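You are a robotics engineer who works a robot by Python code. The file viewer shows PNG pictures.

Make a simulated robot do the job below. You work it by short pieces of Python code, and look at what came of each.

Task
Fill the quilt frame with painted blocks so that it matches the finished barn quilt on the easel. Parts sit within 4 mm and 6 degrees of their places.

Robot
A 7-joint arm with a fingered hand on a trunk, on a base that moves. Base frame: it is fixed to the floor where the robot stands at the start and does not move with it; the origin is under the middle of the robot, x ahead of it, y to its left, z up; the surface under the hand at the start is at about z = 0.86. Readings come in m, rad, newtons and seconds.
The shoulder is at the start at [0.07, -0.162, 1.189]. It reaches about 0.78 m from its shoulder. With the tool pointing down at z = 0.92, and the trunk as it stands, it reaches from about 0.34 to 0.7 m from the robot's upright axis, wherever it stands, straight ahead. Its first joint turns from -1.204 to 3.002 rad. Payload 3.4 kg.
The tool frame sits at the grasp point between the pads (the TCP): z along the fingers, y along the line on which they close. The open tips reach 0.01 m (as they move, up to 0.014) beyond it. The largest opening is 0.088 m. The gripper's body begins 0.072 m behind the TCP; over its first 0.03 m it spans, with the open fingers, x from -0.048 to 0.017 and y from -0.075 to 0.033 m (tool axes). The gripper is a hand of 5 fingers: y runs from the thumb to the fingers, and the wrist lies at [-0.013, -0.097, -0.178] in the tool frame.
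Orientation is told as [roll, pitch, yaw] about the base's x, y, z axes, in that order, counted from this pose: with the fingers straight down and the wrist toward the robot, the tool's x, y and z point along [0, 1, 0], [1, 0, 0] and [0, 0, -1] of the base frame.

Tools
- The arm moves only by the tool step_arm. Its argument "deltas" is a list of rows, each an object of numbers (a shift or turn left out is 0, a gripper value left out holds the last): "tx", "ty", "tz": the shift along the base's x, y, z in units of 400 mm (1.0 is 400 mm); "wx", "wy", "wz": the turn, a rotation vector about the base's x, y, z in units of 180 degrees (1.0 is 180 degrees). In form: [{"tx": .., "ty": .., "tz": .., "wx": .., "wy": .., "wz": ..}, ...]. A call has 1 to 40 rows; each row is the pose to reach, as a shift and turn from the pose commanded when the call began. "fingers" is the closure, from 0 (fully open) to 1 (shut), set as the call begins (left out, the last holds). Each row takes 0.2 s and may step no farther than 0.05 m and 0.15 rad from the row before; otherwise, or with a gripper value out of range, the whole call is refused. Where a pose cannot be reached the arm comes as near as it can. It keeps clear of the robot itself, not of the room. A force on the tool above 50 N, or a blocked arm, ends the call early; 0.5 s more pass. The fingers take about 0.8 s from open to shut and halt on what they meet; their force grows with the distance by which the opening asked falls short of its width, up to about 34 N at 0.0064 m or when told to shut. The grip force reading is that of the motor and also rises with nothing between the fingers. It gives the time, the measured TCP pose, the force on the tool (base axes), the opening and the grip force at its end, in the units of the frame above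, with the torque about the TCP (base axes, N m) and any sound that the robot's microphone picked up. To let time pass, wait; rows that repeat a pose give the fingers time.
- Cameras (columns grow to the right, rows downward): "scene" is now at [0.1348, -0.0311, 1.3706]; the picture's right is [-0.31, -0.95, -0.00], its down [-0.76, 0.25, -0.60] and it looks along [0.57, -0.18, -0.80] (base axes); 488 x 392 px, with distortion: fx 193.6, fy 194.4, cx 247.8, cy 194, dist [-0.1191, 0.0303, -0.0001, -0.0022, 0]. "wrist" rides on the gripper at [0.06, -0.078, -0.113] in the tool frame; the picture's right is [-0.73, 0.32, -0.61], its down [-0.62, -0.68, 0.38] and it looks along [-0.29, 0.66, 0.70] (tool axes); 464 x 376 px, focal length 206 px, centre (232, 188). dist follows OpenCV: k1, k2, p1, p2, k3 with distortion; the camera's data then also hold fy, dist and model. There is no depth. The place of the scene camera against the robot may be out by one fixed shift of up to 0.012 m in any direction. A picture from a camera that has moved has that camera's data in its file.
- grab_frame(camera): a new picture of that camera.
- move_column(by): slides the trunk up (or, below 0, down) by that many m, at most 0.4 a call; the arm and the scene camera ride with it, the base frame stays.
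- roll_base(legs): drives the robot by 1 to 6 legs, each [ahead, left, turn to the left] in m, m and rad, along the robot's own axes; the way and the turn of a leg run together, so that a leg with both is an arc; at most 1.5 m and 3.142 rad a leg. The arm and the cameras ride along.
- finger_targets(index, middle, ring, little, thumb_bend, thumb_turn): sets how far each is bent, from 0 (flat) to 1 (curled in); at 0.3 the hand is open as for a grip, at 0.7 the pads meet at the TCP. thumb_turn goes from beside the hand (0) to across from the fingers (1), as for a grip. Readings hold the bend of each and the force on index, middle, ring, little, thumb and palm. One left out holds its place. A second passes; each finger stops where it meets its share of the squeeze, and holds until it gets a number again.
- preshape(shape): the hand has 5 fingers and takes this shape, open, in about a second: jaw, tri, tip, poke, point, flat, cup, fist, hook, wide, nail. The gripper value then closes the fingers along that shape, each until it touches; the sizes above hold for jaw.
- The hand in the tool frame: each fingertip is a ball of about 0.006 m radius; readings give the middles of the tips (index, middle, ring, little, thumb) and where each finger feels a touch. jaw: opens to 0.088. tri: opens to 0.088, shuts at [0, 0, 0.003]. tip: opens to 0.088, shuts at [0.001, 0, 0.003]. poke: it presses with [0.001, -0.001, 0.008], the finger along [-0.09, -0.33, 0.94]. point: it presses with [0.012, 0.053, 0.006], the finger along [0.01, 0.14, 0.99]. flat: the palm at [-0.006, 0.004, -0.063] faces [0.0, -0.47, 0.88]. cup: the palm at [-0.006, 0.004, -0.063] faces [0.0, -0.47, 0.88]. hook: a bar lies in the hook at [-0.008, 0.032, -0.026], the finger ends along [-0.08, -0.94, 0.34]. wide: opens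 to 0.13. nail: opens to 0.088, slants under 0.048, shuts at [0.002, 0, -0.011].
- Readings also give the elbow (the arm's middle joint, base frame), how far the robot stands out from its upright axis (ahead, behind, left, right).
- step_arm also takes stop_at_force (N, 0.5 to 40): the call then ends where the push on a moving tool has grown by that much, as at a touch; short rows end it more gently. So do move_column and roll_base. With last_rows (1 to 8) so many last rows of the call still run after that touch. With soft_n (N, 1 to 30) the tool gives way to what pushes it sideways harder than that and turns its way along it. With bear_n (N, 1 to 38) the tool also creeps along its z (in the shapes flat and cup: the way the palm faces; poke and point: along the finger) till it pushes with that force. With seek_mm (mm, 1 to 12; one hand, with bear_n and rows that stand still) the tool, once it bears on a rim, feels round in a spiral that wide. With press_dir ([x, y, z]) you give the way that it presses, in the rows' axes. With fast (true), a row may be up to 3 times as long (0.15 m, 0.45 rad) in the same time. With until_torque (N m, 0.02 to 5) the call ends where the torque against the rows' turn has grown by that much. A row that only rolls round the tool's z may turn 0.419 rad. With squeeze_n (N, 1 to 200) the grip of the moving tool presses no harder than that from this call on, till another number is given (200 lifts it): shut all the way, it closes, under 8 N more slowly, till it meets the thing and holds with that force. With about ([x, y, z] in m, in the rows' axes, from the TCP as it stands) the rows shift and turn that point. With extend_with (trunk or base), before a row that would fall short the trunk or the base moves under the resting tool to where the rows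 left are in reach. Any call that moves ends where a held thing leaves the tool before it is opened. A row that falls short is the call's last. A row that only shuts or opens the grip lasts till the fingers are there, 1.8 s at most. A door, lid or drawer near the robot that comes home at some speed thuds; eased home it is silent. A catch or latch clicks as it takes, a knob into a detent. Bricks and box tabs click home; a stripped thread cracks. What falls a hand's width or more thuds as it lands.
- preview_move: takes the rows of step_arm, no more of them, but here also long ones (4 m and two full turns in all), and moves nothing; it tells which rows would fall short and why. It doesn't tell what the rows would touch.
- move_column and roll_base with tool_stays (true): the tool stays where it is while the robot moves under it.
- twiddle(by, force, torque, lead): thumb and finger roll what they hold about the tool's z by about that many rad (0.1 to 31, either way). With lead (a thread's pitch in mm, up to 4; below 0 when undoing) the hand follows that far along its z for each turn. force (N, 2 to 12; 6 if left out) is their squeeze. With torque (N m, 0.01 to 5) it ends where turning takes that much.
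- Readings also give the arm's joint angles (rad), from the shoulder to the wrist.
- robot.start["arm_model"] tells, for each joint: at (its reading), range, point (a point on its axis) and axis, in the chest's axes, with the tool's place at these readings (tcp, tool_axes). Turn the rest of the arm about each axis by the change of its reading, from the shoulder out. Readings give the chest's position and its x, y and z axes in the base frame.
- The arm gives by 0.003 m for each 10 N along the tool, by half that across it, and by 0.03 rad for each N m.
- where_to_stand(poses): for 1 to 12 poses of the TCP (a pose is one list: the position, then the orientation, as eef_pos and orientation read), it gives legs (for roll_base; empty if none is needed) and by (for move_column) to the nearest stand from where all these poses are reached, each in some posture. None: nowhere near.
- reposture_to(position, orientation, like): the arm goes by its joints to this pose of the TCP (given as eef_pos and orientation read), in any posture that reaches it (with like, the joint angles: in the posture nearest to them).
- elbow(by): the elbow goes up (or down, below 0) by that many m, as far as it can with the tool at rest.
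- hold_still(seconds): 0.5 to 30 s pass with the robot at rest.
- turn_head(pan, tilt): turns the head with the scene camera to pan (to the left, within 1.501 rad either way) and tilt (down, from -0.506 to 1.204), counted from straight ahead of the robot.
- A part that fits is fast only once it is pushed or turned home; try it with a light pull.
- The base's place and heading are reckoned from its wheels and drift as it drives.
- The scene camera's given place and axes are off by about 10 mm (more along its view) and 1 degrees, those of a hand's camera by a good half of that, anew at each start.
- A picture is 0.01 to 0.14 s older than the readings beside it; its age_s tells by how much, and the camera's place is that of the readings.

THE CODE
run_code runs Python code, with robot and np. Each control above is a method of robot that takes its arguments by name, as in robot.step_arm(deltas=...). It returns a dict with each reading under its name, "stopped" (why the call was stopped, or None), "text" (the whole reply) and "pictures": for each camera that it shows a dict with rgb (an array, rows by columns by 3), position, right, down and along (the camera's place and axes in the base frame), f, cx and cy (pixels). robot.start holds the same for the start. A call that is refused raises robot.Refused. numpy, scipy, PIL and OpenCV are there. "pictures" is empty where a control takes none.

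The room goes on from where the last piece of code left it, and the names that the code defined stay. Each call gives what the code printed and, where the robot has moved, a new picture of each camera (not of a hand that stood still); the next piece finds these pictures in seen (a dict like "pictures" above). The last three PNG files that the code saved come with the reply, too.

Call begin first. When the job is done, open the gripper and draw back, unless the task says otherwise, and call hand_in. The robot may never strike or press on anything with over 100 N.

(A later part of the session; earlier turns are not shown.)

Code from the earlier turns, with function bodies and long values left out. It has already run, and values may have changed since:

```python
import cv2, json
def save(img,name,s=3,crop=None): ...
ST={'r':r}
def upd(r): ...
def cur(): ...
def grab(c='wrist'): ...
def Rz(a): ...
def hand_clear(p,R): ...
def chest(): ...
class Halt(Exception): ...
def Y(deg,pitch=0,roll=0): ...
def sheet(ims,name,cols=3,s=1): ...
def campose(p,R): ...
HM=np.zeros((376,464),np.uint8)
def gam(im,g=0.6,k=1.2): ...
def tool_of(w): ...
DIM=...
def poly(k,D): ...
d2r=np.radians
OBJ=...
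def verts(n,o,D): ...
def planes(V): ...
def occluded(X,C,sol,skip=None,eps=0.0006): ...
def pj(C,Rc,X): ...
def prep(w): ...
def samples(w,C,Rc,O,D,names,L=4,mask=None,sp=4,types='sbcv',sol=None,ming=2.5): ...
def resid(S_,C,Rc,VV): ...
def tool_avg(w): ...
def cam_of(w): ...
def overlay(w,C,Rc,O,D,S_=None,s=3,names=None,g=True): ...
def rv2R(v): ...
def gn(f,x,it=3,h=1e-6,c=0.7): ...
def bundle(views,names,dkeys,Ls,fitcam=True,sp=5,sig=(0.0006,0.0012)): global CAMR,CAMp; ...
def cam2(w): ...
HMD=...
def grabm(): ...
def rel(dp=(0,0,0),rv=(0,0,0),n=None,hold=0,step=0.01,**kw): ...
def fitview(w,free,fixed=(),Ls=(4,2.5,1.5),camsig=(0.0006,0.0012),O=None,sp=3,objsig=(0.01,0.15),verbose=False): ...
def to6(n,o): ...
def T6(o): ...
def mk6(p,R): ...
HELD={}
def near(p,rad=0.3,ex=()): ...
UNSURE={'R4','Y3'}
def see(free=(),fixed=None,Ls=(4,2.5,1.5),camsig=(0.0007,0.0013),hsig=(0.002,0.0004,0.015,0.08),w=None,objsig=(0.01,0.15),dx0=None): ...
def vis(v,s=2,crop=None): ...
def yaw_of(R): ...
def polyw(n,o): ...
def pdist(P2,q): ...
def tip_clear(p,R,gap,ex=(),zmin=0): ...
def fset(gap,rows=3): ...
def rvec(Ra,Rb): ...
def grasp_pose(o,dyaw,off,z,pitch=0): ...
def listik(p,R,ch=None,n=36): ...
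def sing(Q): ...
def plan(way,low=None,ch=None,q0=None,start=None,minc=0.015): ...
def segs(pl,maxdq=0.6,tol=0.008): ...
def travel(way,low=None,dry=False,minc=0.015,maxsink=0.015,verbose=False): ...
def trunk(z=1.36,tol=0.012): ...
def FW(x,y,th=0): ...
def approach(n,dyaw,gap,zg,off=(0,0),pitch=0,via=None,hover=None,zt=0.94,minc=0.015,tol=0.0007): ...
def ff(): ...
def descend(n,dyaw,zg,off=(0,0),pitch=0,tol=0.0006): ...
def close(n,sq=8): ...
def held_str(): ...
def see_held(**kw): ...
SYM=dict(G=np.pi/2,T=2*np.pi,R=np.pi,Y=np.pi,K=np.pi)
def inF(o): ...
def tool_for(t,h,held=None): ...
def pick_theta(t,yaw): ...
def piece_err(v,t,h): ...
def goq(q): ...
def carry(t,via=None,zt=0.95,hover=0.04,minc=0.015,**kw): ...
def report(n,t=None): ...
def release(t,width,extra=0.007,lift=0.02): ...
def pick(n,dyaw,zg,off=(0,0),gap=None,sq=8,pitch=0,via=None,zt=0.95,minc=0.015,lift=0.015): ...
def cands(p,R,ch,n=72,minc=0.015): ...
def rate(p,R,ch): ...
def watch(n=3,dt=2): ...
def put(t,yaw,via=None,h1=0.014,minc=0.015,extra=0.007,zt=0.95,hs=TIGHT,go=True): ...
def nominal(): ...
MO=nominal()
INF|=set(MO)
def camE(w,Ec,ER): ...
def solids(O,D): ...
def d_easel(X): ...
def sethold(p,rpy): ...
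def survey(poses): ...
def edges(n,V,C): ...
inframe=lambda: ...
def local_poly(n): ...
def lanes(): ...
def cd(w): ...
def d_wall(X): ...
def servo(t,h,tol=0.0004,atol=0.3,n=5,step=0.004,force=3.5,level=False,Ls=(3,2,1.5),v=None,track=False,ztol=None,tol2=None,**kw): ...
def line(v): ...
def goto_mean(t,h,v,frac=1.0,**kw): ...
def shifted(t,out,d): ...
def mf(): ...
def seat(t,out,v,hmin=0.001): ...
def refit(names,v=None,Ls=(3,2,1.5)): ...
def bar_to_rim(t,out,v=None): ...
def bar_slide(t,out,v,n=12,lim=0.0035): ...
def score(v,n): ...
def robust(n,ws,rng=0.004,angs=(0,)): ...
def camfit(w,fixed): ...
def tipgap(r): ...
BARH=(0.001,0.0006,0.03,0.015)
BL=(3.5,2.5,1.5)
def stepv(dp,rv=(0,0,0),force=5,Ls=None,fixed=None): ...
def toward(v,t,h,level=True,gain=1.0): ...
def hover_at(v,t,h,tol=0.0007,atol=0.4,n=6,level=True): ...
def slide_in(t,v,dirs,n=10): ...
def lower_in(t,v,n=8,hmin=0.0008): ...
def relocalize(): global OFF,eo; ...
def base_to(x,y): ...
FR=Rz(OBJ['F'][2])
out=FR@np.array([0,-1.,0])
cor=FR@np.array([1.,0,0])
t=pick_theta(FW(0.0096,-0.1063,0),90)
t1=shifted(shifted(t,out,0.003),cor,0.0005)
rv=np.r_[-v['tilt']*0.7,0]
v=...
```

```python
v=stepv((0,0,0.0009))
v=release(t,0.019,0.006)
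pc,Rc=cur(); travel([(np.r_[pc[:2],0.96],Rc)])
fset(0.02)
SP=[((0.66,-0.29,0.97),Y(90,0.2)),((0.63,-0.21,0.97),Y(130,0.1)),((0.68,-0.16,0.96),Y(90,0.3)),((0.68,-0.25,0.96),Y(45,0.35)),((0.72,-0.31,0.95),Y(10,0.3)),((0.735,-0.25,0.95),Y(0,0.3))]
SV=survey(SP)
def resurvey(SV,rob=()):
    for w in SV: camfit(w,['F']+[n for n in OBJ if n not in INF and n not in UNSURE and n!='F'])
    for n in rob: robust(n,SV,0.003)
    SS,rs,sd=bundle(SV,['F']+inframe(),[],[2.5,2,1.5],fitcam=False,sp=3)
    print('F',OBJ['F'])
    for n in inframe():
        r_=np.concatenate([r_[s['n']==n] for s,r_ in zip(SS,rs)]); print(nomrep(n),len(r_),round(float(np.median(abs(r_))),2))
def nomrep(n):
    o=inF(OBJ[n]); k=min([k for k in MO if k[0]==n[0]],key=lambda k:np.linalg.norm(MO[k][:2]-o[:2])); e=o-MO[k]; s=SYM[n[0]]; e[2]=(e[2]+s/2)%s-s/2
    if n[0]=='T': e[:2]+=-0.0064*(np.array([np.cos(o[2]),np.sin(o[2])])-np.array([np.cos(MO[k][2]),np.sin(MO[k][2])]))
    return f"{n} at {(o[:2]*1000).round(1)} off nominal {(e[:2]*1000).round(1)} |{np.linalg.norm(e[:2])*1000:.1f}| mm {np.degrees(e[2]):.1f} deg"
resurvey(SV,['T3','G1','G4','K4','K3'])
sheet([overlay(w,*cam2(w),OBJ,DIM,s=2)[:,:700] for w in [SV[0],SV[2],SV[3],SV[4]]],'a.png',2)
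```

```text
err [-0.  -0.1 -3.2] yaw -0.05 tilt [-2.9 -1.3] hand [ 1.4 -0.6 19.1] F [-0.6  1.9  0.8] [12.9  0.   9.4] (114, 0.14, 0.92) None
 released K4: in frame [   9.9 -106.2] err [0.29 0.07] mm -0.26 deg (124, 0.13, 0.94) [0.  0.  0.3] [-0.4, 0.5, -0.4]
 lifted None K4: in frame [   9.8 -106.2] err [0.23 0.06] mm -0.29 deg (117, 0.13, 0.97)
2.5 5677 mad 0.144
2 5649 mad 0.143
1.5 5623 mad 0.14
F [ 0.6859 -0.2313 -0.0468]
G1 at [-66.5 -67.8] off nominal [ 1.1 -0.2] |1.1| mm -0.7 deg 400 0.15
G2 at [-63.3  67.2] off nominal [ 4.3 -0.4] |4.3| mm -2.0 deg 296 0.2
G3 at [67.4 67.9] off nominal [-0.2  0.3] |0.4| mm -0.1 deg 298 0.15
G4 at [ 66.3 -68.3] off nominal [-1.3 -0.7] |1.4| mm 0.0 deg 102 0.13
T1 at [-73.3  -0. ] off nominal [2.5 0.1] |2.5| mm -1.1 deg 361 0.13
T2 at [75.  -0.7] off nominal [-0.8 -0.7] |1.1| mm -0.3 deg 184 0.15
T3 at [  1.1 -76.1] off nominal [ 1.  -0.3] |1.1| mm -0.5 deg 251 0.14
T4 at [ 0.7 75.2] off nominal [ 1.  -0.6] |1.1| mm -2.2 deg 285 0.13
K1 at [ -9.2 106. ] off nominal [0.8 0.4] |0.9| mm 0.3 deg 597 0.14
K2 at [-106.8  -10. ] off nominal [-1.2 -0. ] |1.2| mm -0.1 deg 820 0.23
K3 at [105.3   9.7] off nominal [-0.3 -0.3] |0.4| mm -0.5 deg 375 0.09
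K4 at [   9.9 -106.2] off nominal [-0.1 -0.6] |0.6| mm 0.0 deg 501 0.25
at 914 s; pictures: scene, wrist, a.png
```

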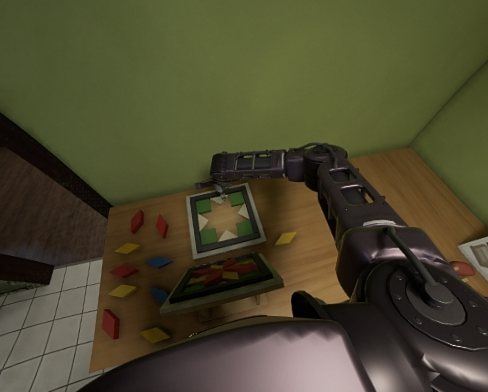

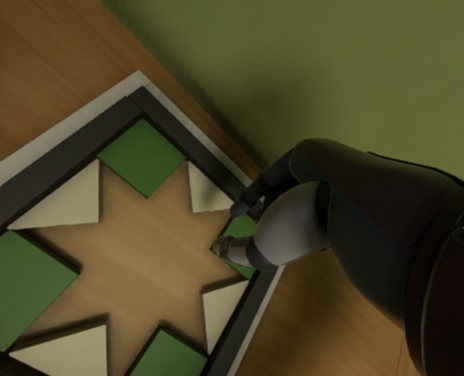

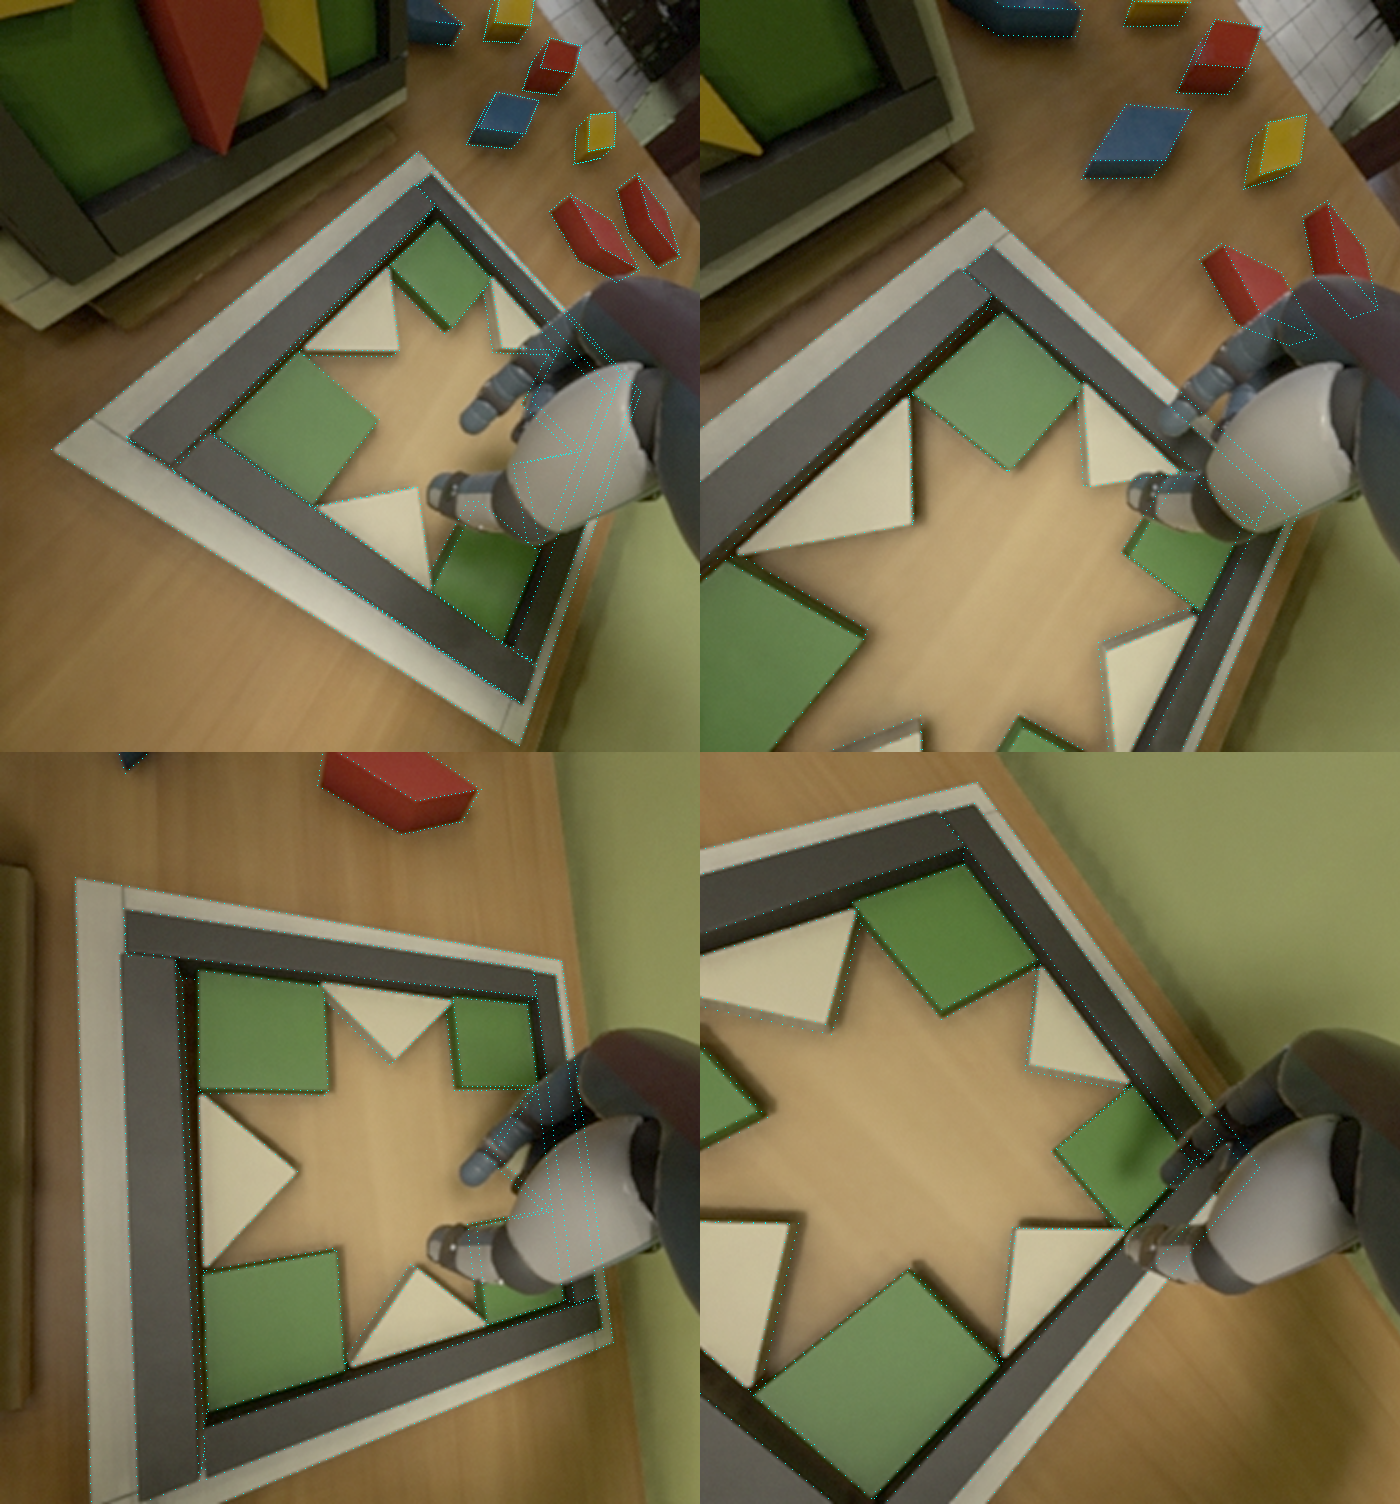

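```python
for w in SV: w['dx']=w['dx']*1
old={n:OBJ[n].copy() for n in OBJ}
SS,rs,sd=bundle(SV,['F','R1','R2','B1','Y1','R3']+inframe(),[],[2,1.5],fitcam=False,sp=3)
for n in ['F','R1','R2','B1','Y1','R3']: print(n,((OBJ[n]-old[n])[:2]*1000).round(1),np.degrees(OBJ[n][2]-old[n][2]).round(2))
def fsum(): return float(ff().sum())
def drag(n,goal,yaw,at=(0,0),tol=0.0005,N=2.0,tries=7,zt=0.93,also=()):
    """press the index tip on the block's top and slide it to goal (frame x,y in mm)"""
    g=FW(goal[0]/1000,goal[1]/1000); R=Y(yaw+np.degrees(OBJ['F'][2]),0.1); top=DIM['ff']+DIM['h'+n[0]]
    tipo=R@np.array([0,0.007,0.0035])
    def over(z): o=OBJ[n]; return np.r_[o[:2]+Rz(o[2])[:2,:2]@np.array(at),z]-tipo
    pc,Rc=cur(); way=[(np.r_[pc[:2],zt],Rc)] if pc[2]<zt-0.008 else []
    travel(way+[(over(zt),R)],low=(over(top+0.007),R))
    v=see([n],Ls=(3,2,1.5),objsig=(0.002,0.03)); OBJ[n]=v['O'][n]
    r=rel(over(top+0.007+0.003)-v['p'],hold=2,step=0.008,stop_at_force=3)
    for k in range(10):
        if fsum()>N*0.6: break
        r=rel((0,0,-0.0008 if fsum()<0.4 else -0.0004),hold=3,stop_at_force=5)
    for k in range(tries+1):
        v=see([n],Ls=(3,2,1.5),objsig=(0.002,0.03)); OBJ[n]=v['O'][n]; e=g[:2]-OBJ[n][:2]; F=mf()
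        print('  drag',n,(inF(OBJ[n])[:2]*1000).round(1),np.degrees((inF(OBJ[n])[2]+np.pi/8)%(np.pi/4)-np.pi/8).round(1),v['info'].get(n),ff(),F.round(1))
        if np.abs(e).max()<tol or k==tries or np.linalg.norm(F[:2])>3.0: break
        dz=float(np.clip((F[2]-N)*0.0003,-0.0006,0.0008))
        r=rel(np.r_[np.clip(e,-0.002,0.002),dz],n=2,hold=2,stop_at_force=5)
    r=rel((0,0,0.004),n=1,hold=1); r=rel((0,0,0.02),hold=1)
    v=see([n]+list(also),Ls=(3,2,1.5),objsig=(0.002,0.03))
    for m in [n]+list(also):
        if v['info'].get(m,(0,))[0]>30: OBJ[m]=v['O'][m]; print(nomrep(m),v['info'][m])
    return v
r=upd(robot.step_arm(deltas=[{}]*4,fingers=0.97,squeeze_n=5)); print(r['fingertips'],ff())
v=drag('G3',(68.8,68.8),0); save(vis(v,2),'a.png',1)
```

```text
2 6083 mad 0.143
1.5 6049 mad 0.14
F [-0.  0.] -0.0
R1 [-0.  -0.8] -0.04
R2 [-0.4 -0.5] 0.08
B1 [-0.2 -0.4] -0.19
Y1 [-0.4 -1.1] 0.09
R3 [-0.6 -1.2] -0.48
[[0.0013, 0.0071, 0.0037], [-0.0063, -0.0032, -0.0399], [-0.0207, -0.0059, -0.0473], [-0.0305, -0.0065, -0.0535], [-0.0001, -0.0088, 0.0021]] [0.  0.1 0. ]
  drag G3 [67.  67.3] -0.1 (57, 0.24, 0.95) [3.7 0.  0. ] [0.3 0.9 3.6]
  drag G3 [67.1 67.2] -0.2 (61, 0.19, 0.93) [2.1 0.1 0. ] [-0.5 -0.1  1.6]
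  drag G3 [67.3 67. ] -0.2 (59, 0.18, 0.9) [2.7 0.  0. ] [-0.4 -0.4  2.2]
  drag G3 [67.6 67. ] -0.3 (58, 0.15, 0.9) [2. 0. 0.] [-0.4 -0.2  2.1]
  drag G3 [67.5 66.7] -0.3 (56, 0.13, 0.89) [4.3 0.1 0. ] [ 0.  -0.8  3.6]
  drag G3 [67.6 66.7] -0.3 (57, 0.16, 0.93) [1.4 0.1 0. ] [-0.4 -0.4  1.4]
  drag G3 [67.6 66.5] -0.5 (55, 0.14, 0.95) [1.2 0.1 0.1] [-0.4 -0.3  1.2]
  drag G3 [67.7 66.5] -0.4 (55, 0.13, 0.95) [1.4 0.  0. ] [ 0.  -0.6  1.3]
G3 at [67.8 66.8] off nominal [ 0.2 -0.8] |0.8| mm -0.2 deg (53, 0.12, 0.91)
at 939 s; pictures: scene, wrist, a.png
```

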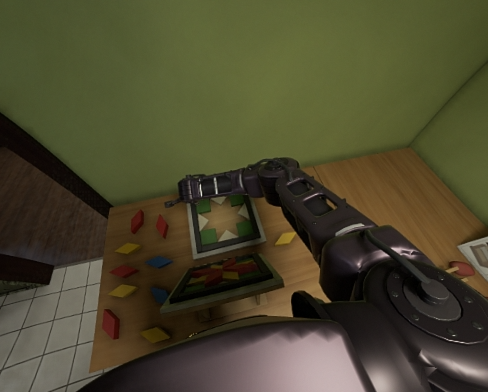

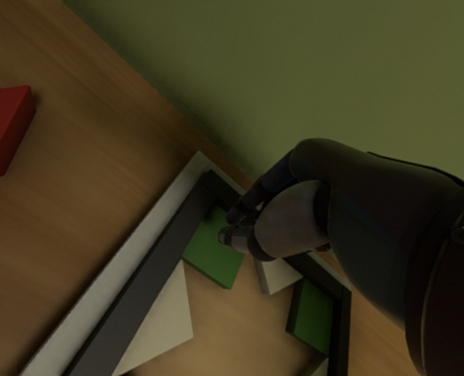

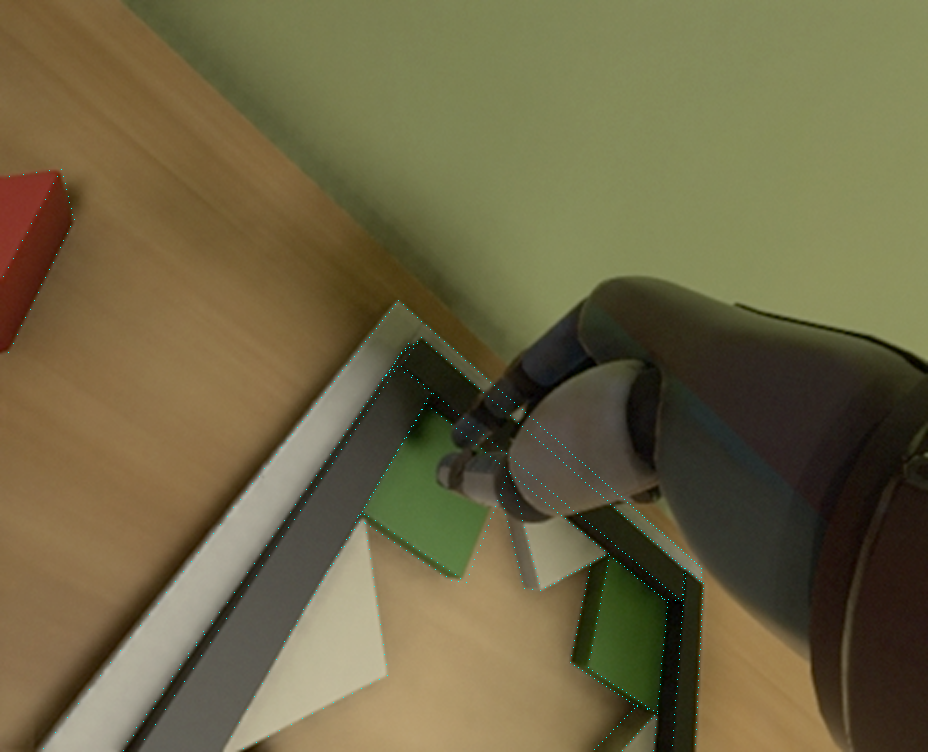

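```python
def corner(n,o,d):
    P2=polyw(n,o); return P2[np.argmin(P2@d[:2])]
def vpush(n,goal,ang,thumb=False,zt=0.93,tol=0.0004,tries=14,also=(),via=None,lead=0.010):
    """push block n by its inner corner toward frame direction ang (deg) till it is at goal (mm)"""
    g=FW(goal[0]/1000,goal[1]/1000); a=ang+np.degrees(OBJ['F'][2]); d=Rz(d2r(a))@[1.,0,0]; s=np.cross([0,0,1],d)
    R=Y(a+(180 if thumb else 0)); z=DIM['ff']+0.0122
    c0=corner(n,OBJ[n],d); cg=c0+g[:2]-OBJ[n][:2]
    og=np.r_[g[:2],OBJ['F'][2]+np.round((OBJ[n][2]-OBJ['F'][2])/(np.pi/2))*np.pi/2]; cg=corner(n,og,d)
    reach=0.0075+(0.006 if thumb else 0.0015)
    start=np.r_[c0,z]-d*(reach+lead); start+=s*((np.r_[cg-c0,0]@s)*(0 if thumb else 1))
    pc,Rc=cur(); way=[(np.r_[pc[:2],zt],Rc)] if pc[2]<zt-0.008 else []
    travel(way+(via or [])+[(np.r_[start[:2],zt],R)],low=(start,R))
    v=see([n],Ls=(3,2,1.5),objsig=(0.002,0.03)); OBJ[n]=v['O'][n]
    r=rel(start+[0,0,0.003]-v['p'],hold=2,step=0.008,stop_at_force=3)
    if r['stopped']: raise Halt('touch on the way down')
    v=see([n],Ls=(3,2,1.5),objsig=(0.002,0.03)); OBJ[n]=v['O'][n]; o0=OBJ[n].copy(); touched=False
    for k in range(tries):
        rem=(cg-corner(n,OBJ[n],d))@d[:2]; lat=(cg-corner(n,OBJ[n],d))@s[:2]; gap=(np.r_[corner(n,OBJ[n],d),0]-v['p'])@d-reach
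        touched=touched or (OBJ[n][:2]-o0[:2])@d[:2]>0.0006
        if rem<tol: break
        adv=min(rem,0.0015)*0.9 if touched else (0.003 if gap>0.0075 else min(0.0015,max(rem,0.001)))
        side=np.clip(lat,-0.0007,0.0007)*(not thumb) if touched else (start-v['p'])@s
        r=rel(d*adv+s*side+[0,0,z-v['p'][2]],n=2,hold=2,stop_at_force=4); F=mf()
        v=see([n],Ls=(3,2,1.5),objsig=(0.002,0.03)); OBJ[n]=v['O'][n]
        print('  push',n,(inF(OBJ[n])[:2]*1000).round(1),np.degrees((inF(OBJ[n])[2]+np.pi/8)%(np.pi/4)-np.pi/8).round(1),'gap %.1f'%(((np.r_[corner(n,OBJ[n],d),0]-v['p'])@d-reach)*1000),v['info'].get(n),ff(),F.round(1))
        if -F@d>1.5 or r['stopped']: break
    r=rel(-d*0.005,n=2,hold=1); r=rel((0,0,0.025),hold=1)
    v=see([n]+list(also),Ls=(3,2,1.5),objsig=(0.002,0.03))
    for m in [n]+list(also):
        if v['info'].get(m,(0,))[0]>30: OBJ[m]=v['O'][m]; print(nomrep(m),v['info'][m])
    return v
pc,Rc=cur(); travel([(np.array([0.70,-0.22,0.95]),Y(30))])
r=upd(robot.preshape(shape='tri')); r=upd(robot.step_arm(deltas=[{}]*4,fingers=0.97,squeeze_n=5)); print(r['fingertips'],ff())
v=vpush('G3',(68.8,68.8),45); save(vis(v,2),'a.png',1)
```

```text
[[0.0077, 0.0059, 0.0025], [-0.0068, 0.005, 0.003], [-0.0207, -0.0059, -0.0473], [-0.0294, -0.0063, -0.0519], [-0.0004, -0.0099, 0.0014]] [0.  0.1 0. ]
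  push G3 [67.7 69.4] -0.2 gap 8.9 (43, 0.2, 0.98) [0.  1.  0.1] [-0.6 -0.7  0.7]
G3 at [67.6 69.4] off nominal [0.  1.8] |1.8| mm -0.4 deg (45, 0.18, 0.98)
at 956 s; pictures: scene, wrist, a.png
```

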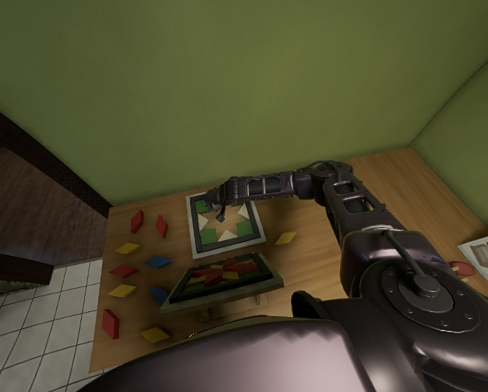

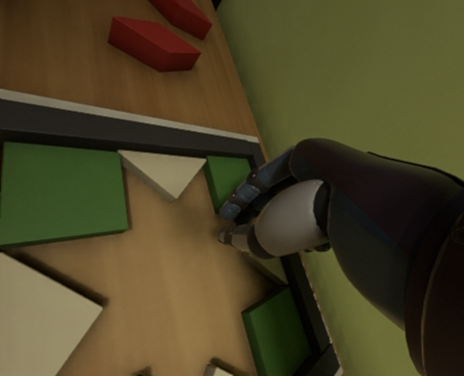

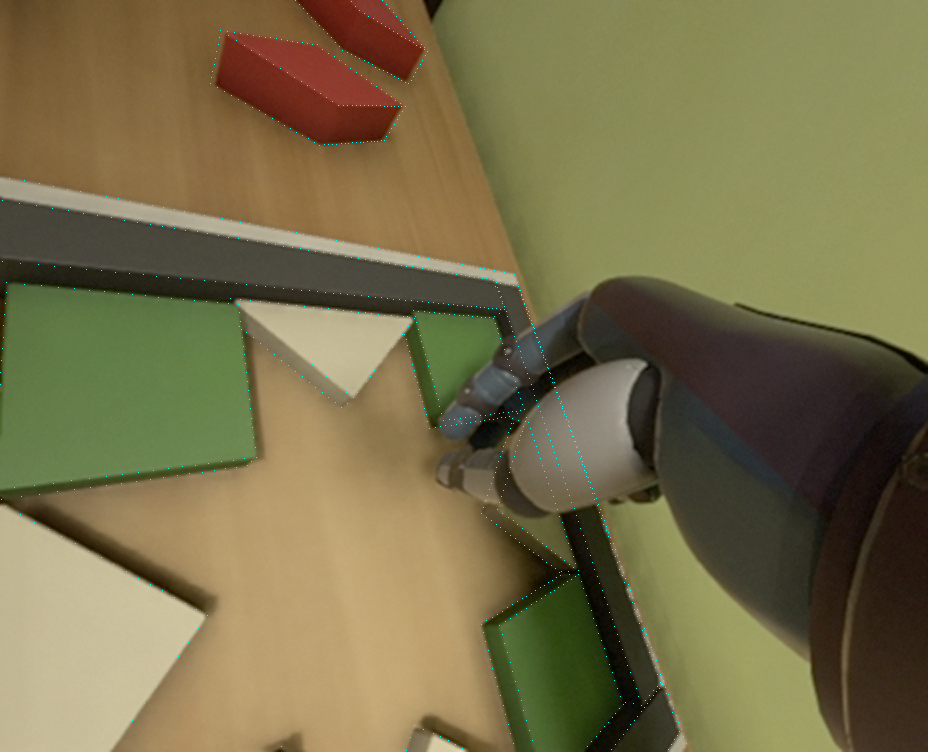

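```python
travel([(np.array([0.69,-0.24,0.95]),Y(45)),(np.array([0.68,-0.34,1.05]),Y(0,-0.5))])
def wallmask(w):
    im=cv2.GaussianBlur(w['rgb'].astype(np.float32),(0,0),0.8)
    green=(im[...,1]-im[...,2]>0.28*im[...,1])&(im[...,1]>35)&(im[...,1]>=0.95*im[...,0])
    m=((~green)&(cv2.dilate(HM,np.ones((61,61),np.uint8))>0)).astype(np.uint8)
    n_,lab=cv2.connectedComponents(m); m=(lab==lab[250,420]).astype(np.uint8)
    return cv2.dilate(cv2.morphologyEx(m,cv2.MORPH_CLOSE,np.ones((7,7),np.uint8)),cv2.getStructuringElement(cv2.MORPH_ELLIPSE,(9,9)))
MASKS={}; ims=[]
def mshow(w,m):
    o=gam(w['rgb']); o[cv2.morphologyEx(m,cv2.MORPH_GRADIENT,np.ones((2,2),np.uint8))>0]=(255,0,255); return o[110:330,150:380]
r=upd(robot.preshape(shape='tip'))
for g in (0.048,0.035):
    r=fset(g); w=grab(); MASKS['tip',g]=wallmask(w); ims.append(mshow(w,MASKS['tip',g])); print(r['fingertips'])
r=upd(robot.preshape(shape='point')); r=upd(robot.hold_still(seconds=0.5)); w=grab(); MASKS['point']=wallmask(w); ims.append(mshow(w,MASKS['point'])); print(r['fingertips'])
sheet(ims,'a.png',3,2)
```

```text
[[-0.0005, 0.0297, 0.0039], [-0.0082, -0.0033, -0.0398], [-0.0208, -0.0063, -0.0467], [-0.0304, -0.0069, -0.0528], [0.0003, -0.0305, 0.0022]]
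[[0.0002, 0.0235, 0.0028], [-0.0071, -0.0031, -0.0398], [-0.0212, -0.0058, -0.0461], [-0.0304, -0.0069, -0.0528], [0.0, -0.0242, 0.0031]]
[[0.0119, 0.0535, -0.0001], [-0.0087, -0.0054, -0.0489], [-0.0217, -0.0082, -0.0517], [-0.0314, -0.0081, -0.0563], [0.0149, 0.0255, -0.0236]]
at 965 s; pictures: scene, wrist, a.png
```

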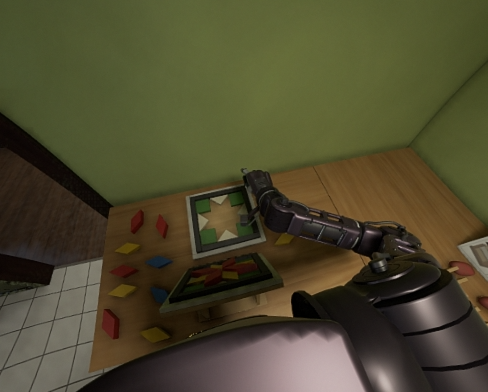

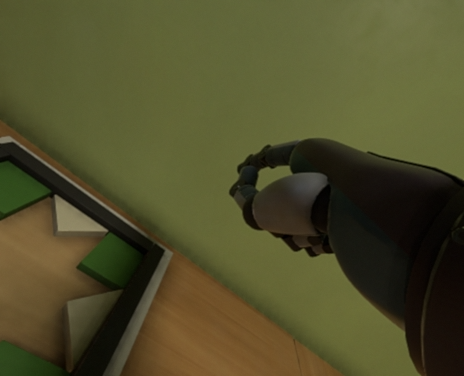

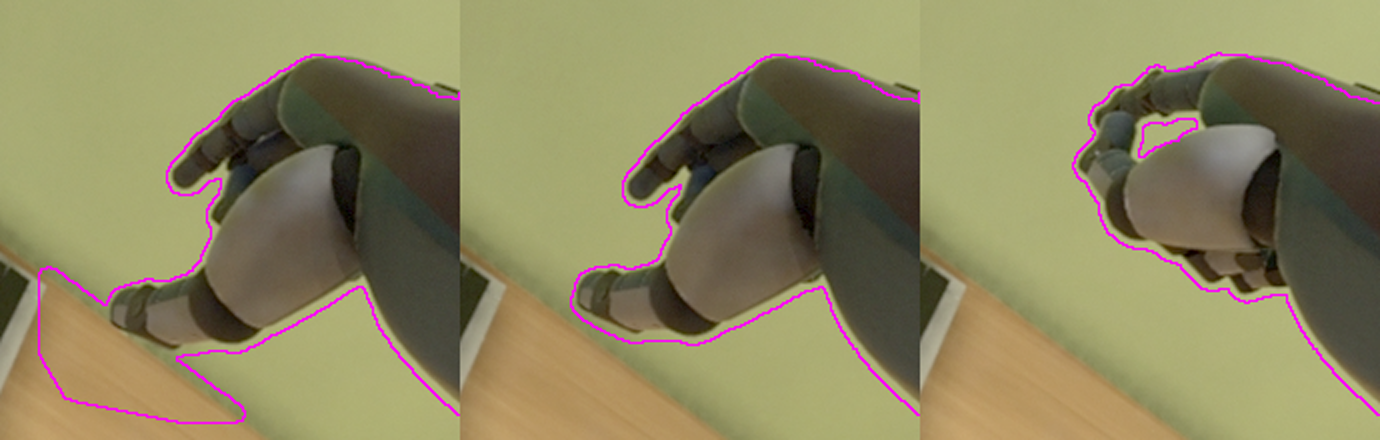

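```python
import time
w=grab(); s=robot.grab_frame(camera='scene')
save(gam(w['rgb']),'w.png',2); save(s['pictures']['scene'] if 'pictures' in s else s,'s.png',2)
```

```text
at 965 s; pictures: w.png, s.png
```

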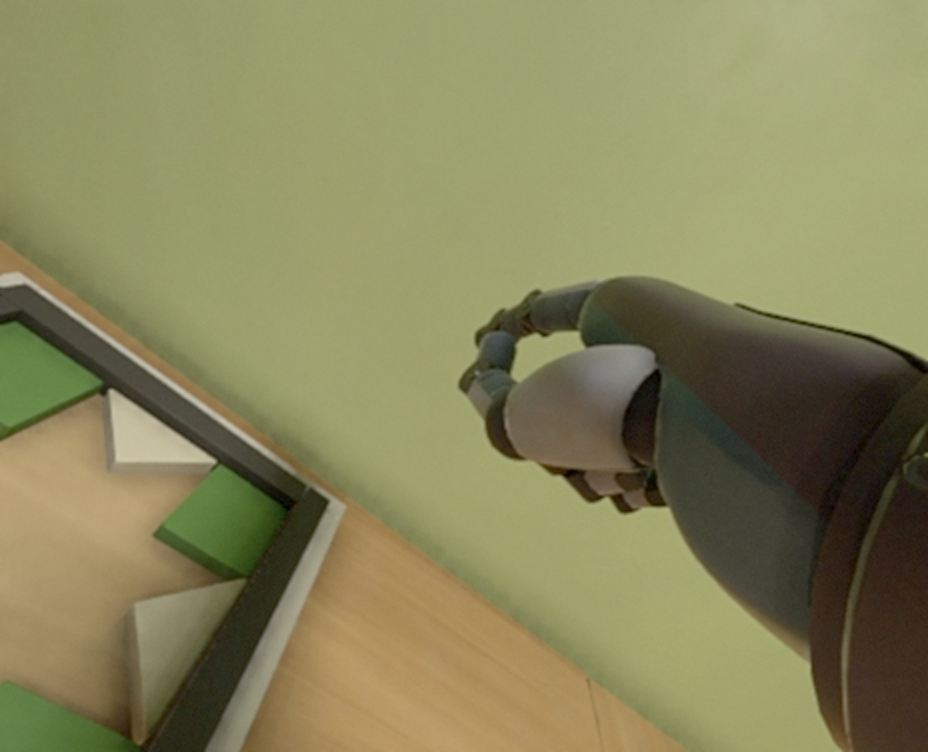

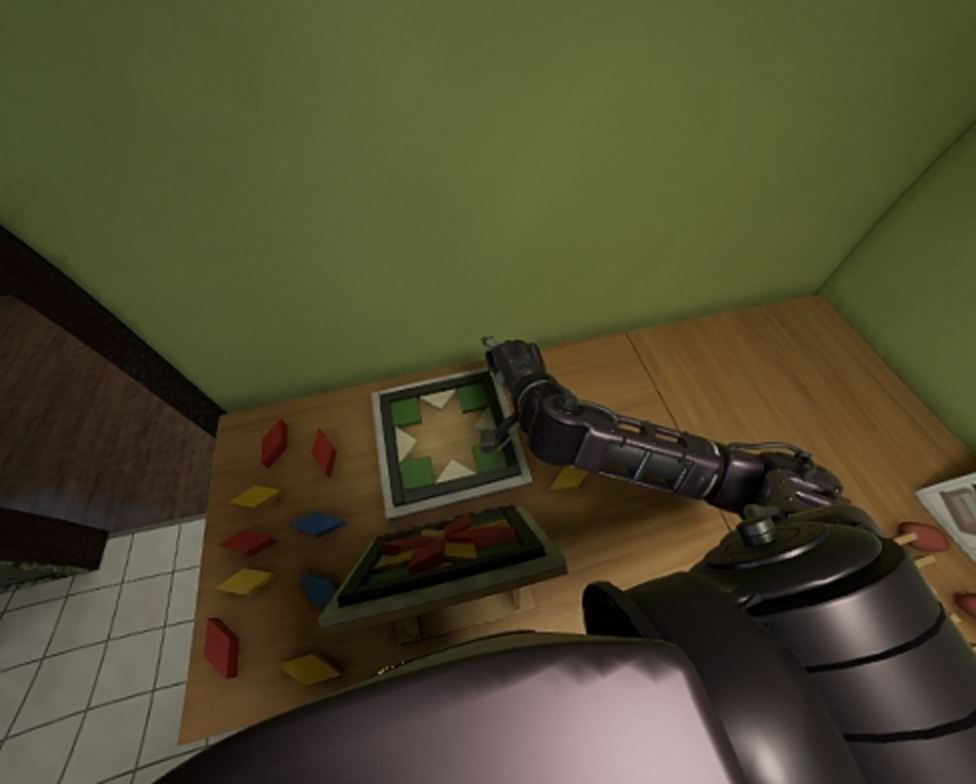

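```python
def grabm():
    w=grab(); sh=w['r']['shape']
    if sh=='point': w['mask']=MASKS['point']; return w
    f=1-tipgap(w['r'])/0.088; ks=sorted(HMD,key=lambda k:abs(k-f))
    w['mask']=HMD[ks[0]]|(HMD[ks[1]] if abs(ks[1]-f)<0.065 else 0); return w
SV=survey(SP)
resurvey(SV,rob=('G3','G2'))
sheet([overlay(w,*cam2(w),OBJ,DIM,s=2,names=['F']+inframe()) for w in SV[:4]],'sv.png',2)
```

```text
2.5 6113 mad 0.151
2 6098 mad 0.148
1.5 6071 mad 0.144
F [ 0.6857 -0.2311 -0.0472]
G1 at [-66.5 -67.8] off nominal [ 1.1 -0.2] |1.1| mm -0.7 deg 399 0.14
G2 at [-63.3  67.2] off nominal [ 4.3 -0.4] |4.3| mm -2.0 deg 319 0.18
G3 at [67.9 69.2] off nominal [0.3 1.6] |1.7| mm -0.2 deg 314 0.14
G4 at [ 66.3 -68.2] off nominal [-1.3 -0.6] |1.5| mm 0.2 deg 211 0.16
T1 at [-73.3  -0.1] off nominal [2.5 0.1] |2.5| mm -1.1 deg 364 0.13
T2 at [74.9 -0.8] off nominal [-0.9 -0.8] |1.2| mm -0.3 deg 226 0.19
T3 at [  1.1 -76.2] off nominal [ 1.1 -0.4] |1.1| mm -0.5 deg 253 0.14
T4 at [ 0.7 75.2] off nominal [ 0.9 -0.6] |1.1| mm -2.2 deg 314 0.14
K1 at [ -9.3 106.5] off nominal [0.7 0.9] |1.1| mm 0.0 deg 657 0.15
K2 at [-106.8   -9.7] off nominal [-1.2  0.3] |1.2| mm -0.1 deg 835 0.25
K3 at [105.3   9.7] off nominal [-0.3 -0.3] |0.4| mm -0.5 deg 414 0.1
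K4 at [  10.  -106.2] off nominal [-0.  -0.6] |0.6| mm 0.0 deg 568 0.25
at 983 s; pictures: scene, wrist, sv.png
```

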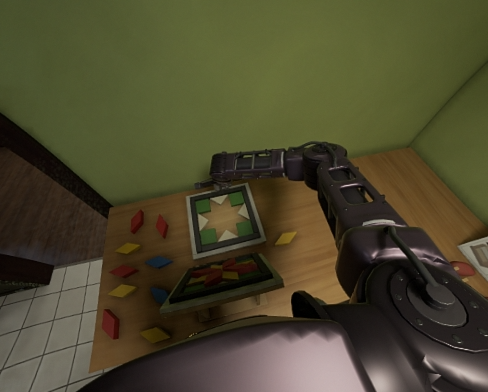

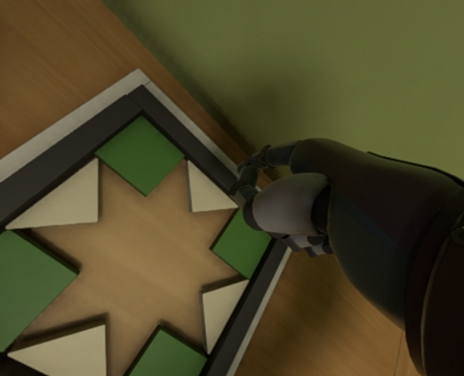

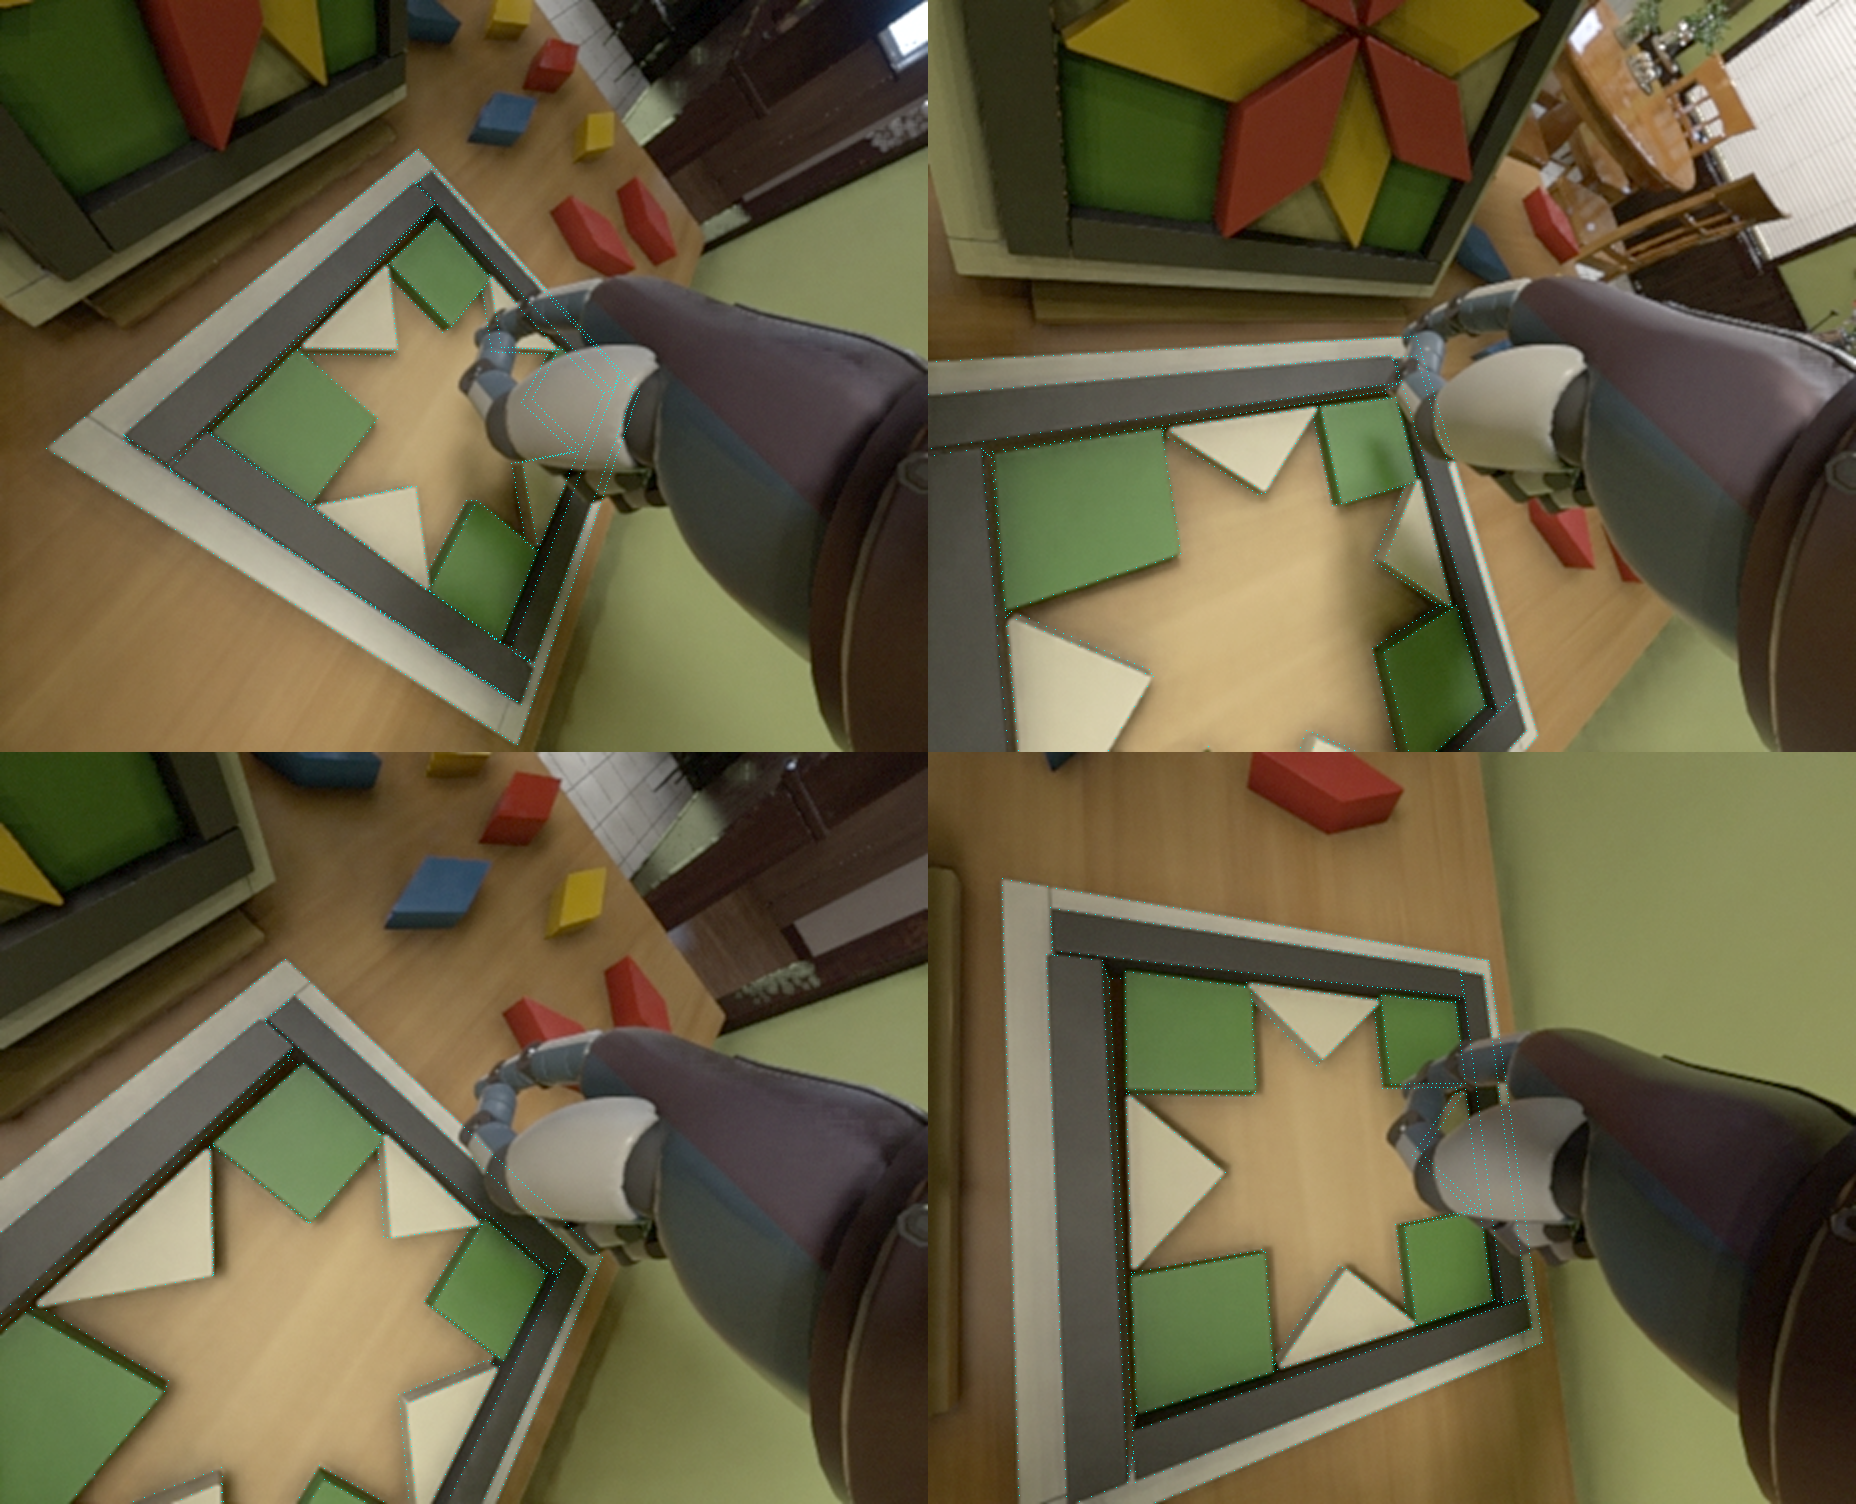

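```python
TIP=np.array([0.0119,0.0535,-0.0001])
print(Y(0,0.14)@np.array([0.01,0.14,0.99]))
def face(n,o,ang):
    """face of block n whose inward normal is nearest to frame direction ang: (contact point on centroid line, normal, half info)"""
    P2=polyw(n,o); c=P2.mean(0); a=d2r(ang)+OBJ['F'][2]; dd=np.array([np.cos(a),np.sin(a)]); best_=None
    for i in range(len(P2)):
        e=P2[(i+1)%len(P2)]-P2[i]; nn=np.array([-e[1],e[0]])/np.linalg.norm(e)
        if nn@(c-P2[i])<0: nn=-nn
        if best_ is None or nn@dd>best_[0]: best_=(nn@dd,c-nn*((c-P2[i])@nn),nn)
    return best_[1],best_[2]
def yawerr(n):
    return (inF(OBJ[n])[2]+np.pi/8)%(np.pi/4)-np.pi/8
def cen(n,o=None): return polyw(n,OBJ[n] if o is None else o).mean(0)
def sp_start(n,ang,yaw,lead=0.006,off=0,zb=0.0085):
    c,nn=face(n,OBJ[n],ang); s=np.array([-nn[1],nn[0]]); R=Y(yaw,0.14)
    b=np.r_[c-nn*(0.006+lead)+s*off,DIM['ff']+zb]; return b,R
for n,ang,yaw in [('G2',180,60),('G2',180,87),('G2',90,87),('G1',180,87),('G1',-90,87),('G4',0,87),('G4',-90,87),('G3',0,87),('T1',135,87),('T2',45,87),('T3',-45,87),('T4',45,87)]:
    b,R=sp_start(n,ang,yaw); p=b-R@TIP; print(n,ang,yaw,p.round(3),np.round(hand_clear(p,R),3),rate(p,R,chest()))
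b,R=sp_start('G2',180,75); p=b-R@TIP
travel([(np.r_[p[:2],0.925],R)],low=(p,R))
v=see(['G2'],Ls=(3,2,1.5),objsig=(0.002,0.03)); print(v['info'],(v['p']+v['R']@TIP-b)*1000)
save(vis(v,2),'v.png',1)
```

```text
[ 0.0005  0.01   -0.9998]
G2 180 60 [ 0.649 -0.216  0.887] [0.06  0.149] [(0.0, [1.1, 0.5, -2.0, 1.6, 0.9, -0.5, 0.4]), (0.0, [1.3, 0.6, -2.1, 1.8, 0.9, -0.6, 0.5])]
G2 180 87 [ 0.674 -0.218  0.887] [0.104 0.116] [(0.0, [1.1, 0.4, -1.9, 1.3, 1.7, -0.6, -0.8]), (0.0, [1.3, 0.5, -2.0, 1.5, 1.7, -0.5, -0.7])]
G2 90 87 [ 0.632 -0.254  0.887] [0.072 0.157] [(0.0, [1.1, 0.6, -1.9, 1.5, 1.5, -0.5, -0.7]), (0.0, [1.3, 0.7, -2.0, 1.7, 1.5, -0.6, -0.5])]
G1 180 87 [ 0.664 -0.352  0.887] [0.113 0.118] [(0.0, [1.2, 0.7, -2.1, 1.3, 2.1, -0.5, -1.3]), (0.0, [1.4, 0.8, -2.1, 1.5, 2.0, -0.6, -1.2])]
G1 -90 87 [ 0.627 -0.31   0.887] [0.074 0.157] [(0.0, [1.1, 0.7, -1.9, 1.5, 1.7, -0.5, -0.9]), (0.0, [1.4, 0.8, -2.1, 1.7, 1.7, -0.5, -0.8])]
G4 0 87 [ 0.718 -0.354  0.887] [0.166 0.064] [(0.0, [1.2, 0.5, -2.1, 1.0, 2.5, -0.7, -1.6]), (0.0, [1.4, 0.6, -2.2, 1.2, 2.4, -0.7, -1.4])]
G4 -90 87 [ 0.76  -0.317  0.887] [0.196 0.025] [(0.0, [1.1, 0.3, -2.0, 0.6, 2.4, -0.8, -1.6]), (0.0, [1.3, 0.5, -2.1, 1.0, 2.4, -0.8, -1.4])]
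G3 0 87 [ 0.726 -0.217  0.887] [0.15  0.064] [(0.0, [1.2, 0.3, -2.2, 1.0, 2.4, -0.6, -1.3]), (0.0, [1.4, 0.3, -2.2, 1.2, 2.2, -0.5, -1.1])]
T1 135 87 [ 0.635 -0.304  0.887] [0.081 0.15 ] [(0.0, [1.1, 0.7, -1.9, 1.5, 1.7, -0.5, -0.9]), (0.0, [1.3, 0.8, -2.1, 1.7, 1.7, -0.5, -0.8])]
T2 45 87 [ 0.754 -0.309  0.887] [0.19  0.031] [(0.0, [1.2, 0.4, -2.1, 0.7, 2.5, -0.8, -1.6]), (0.0, [1.4, 0.5, -2.2, 1.0, 2.5, -0.7, -1.5])]
T3 -45 87 [ 0.672 -0.345  0.887] [0.12  0.111] [(0.0, [1.2, 0.7, -2.1, 1.3, 2.1, -0.5, -1.3]), (0.0, [1.4, 0.7, -2.2, 1.5, 2.2, -0.5, -1.2])]
T4 45 87 [ 0.676 -0.223  0.887] [0.106 0.114] [(0.0, [1.1, 0.4, -1.9, 1.3, 1.8, -0.6, -0.9]), (0.0, [1.3, 0.5, -2.0, 1.5, 1.8, -0.5, -0.7])]
{'K3': (69, 0.29, 0.8), 'K1': (74, 0.07, 0.91), 'T2': (65, 0.19, 0.88), 'F': (152, 0.08, 0.9), 'G2': (70, 0.19, 0.96), 'G1': (28, 0.17, 1.0), 'R2': (58, 0.17, 0.86), 'T4': (24, 0.29, 1.0), 'T3': (63, 0.1, 1.0), 'B1': (41, 0.18, 1.0), 'T1': (48, 0.1, 1.0), 'K2': (103, 0.07, 1.0), 'G4': (55, 0.15, 0.98)} [-0.6413  0.3561 38.1709]
at 986 s; pictures: scene, wrist, v.png
```

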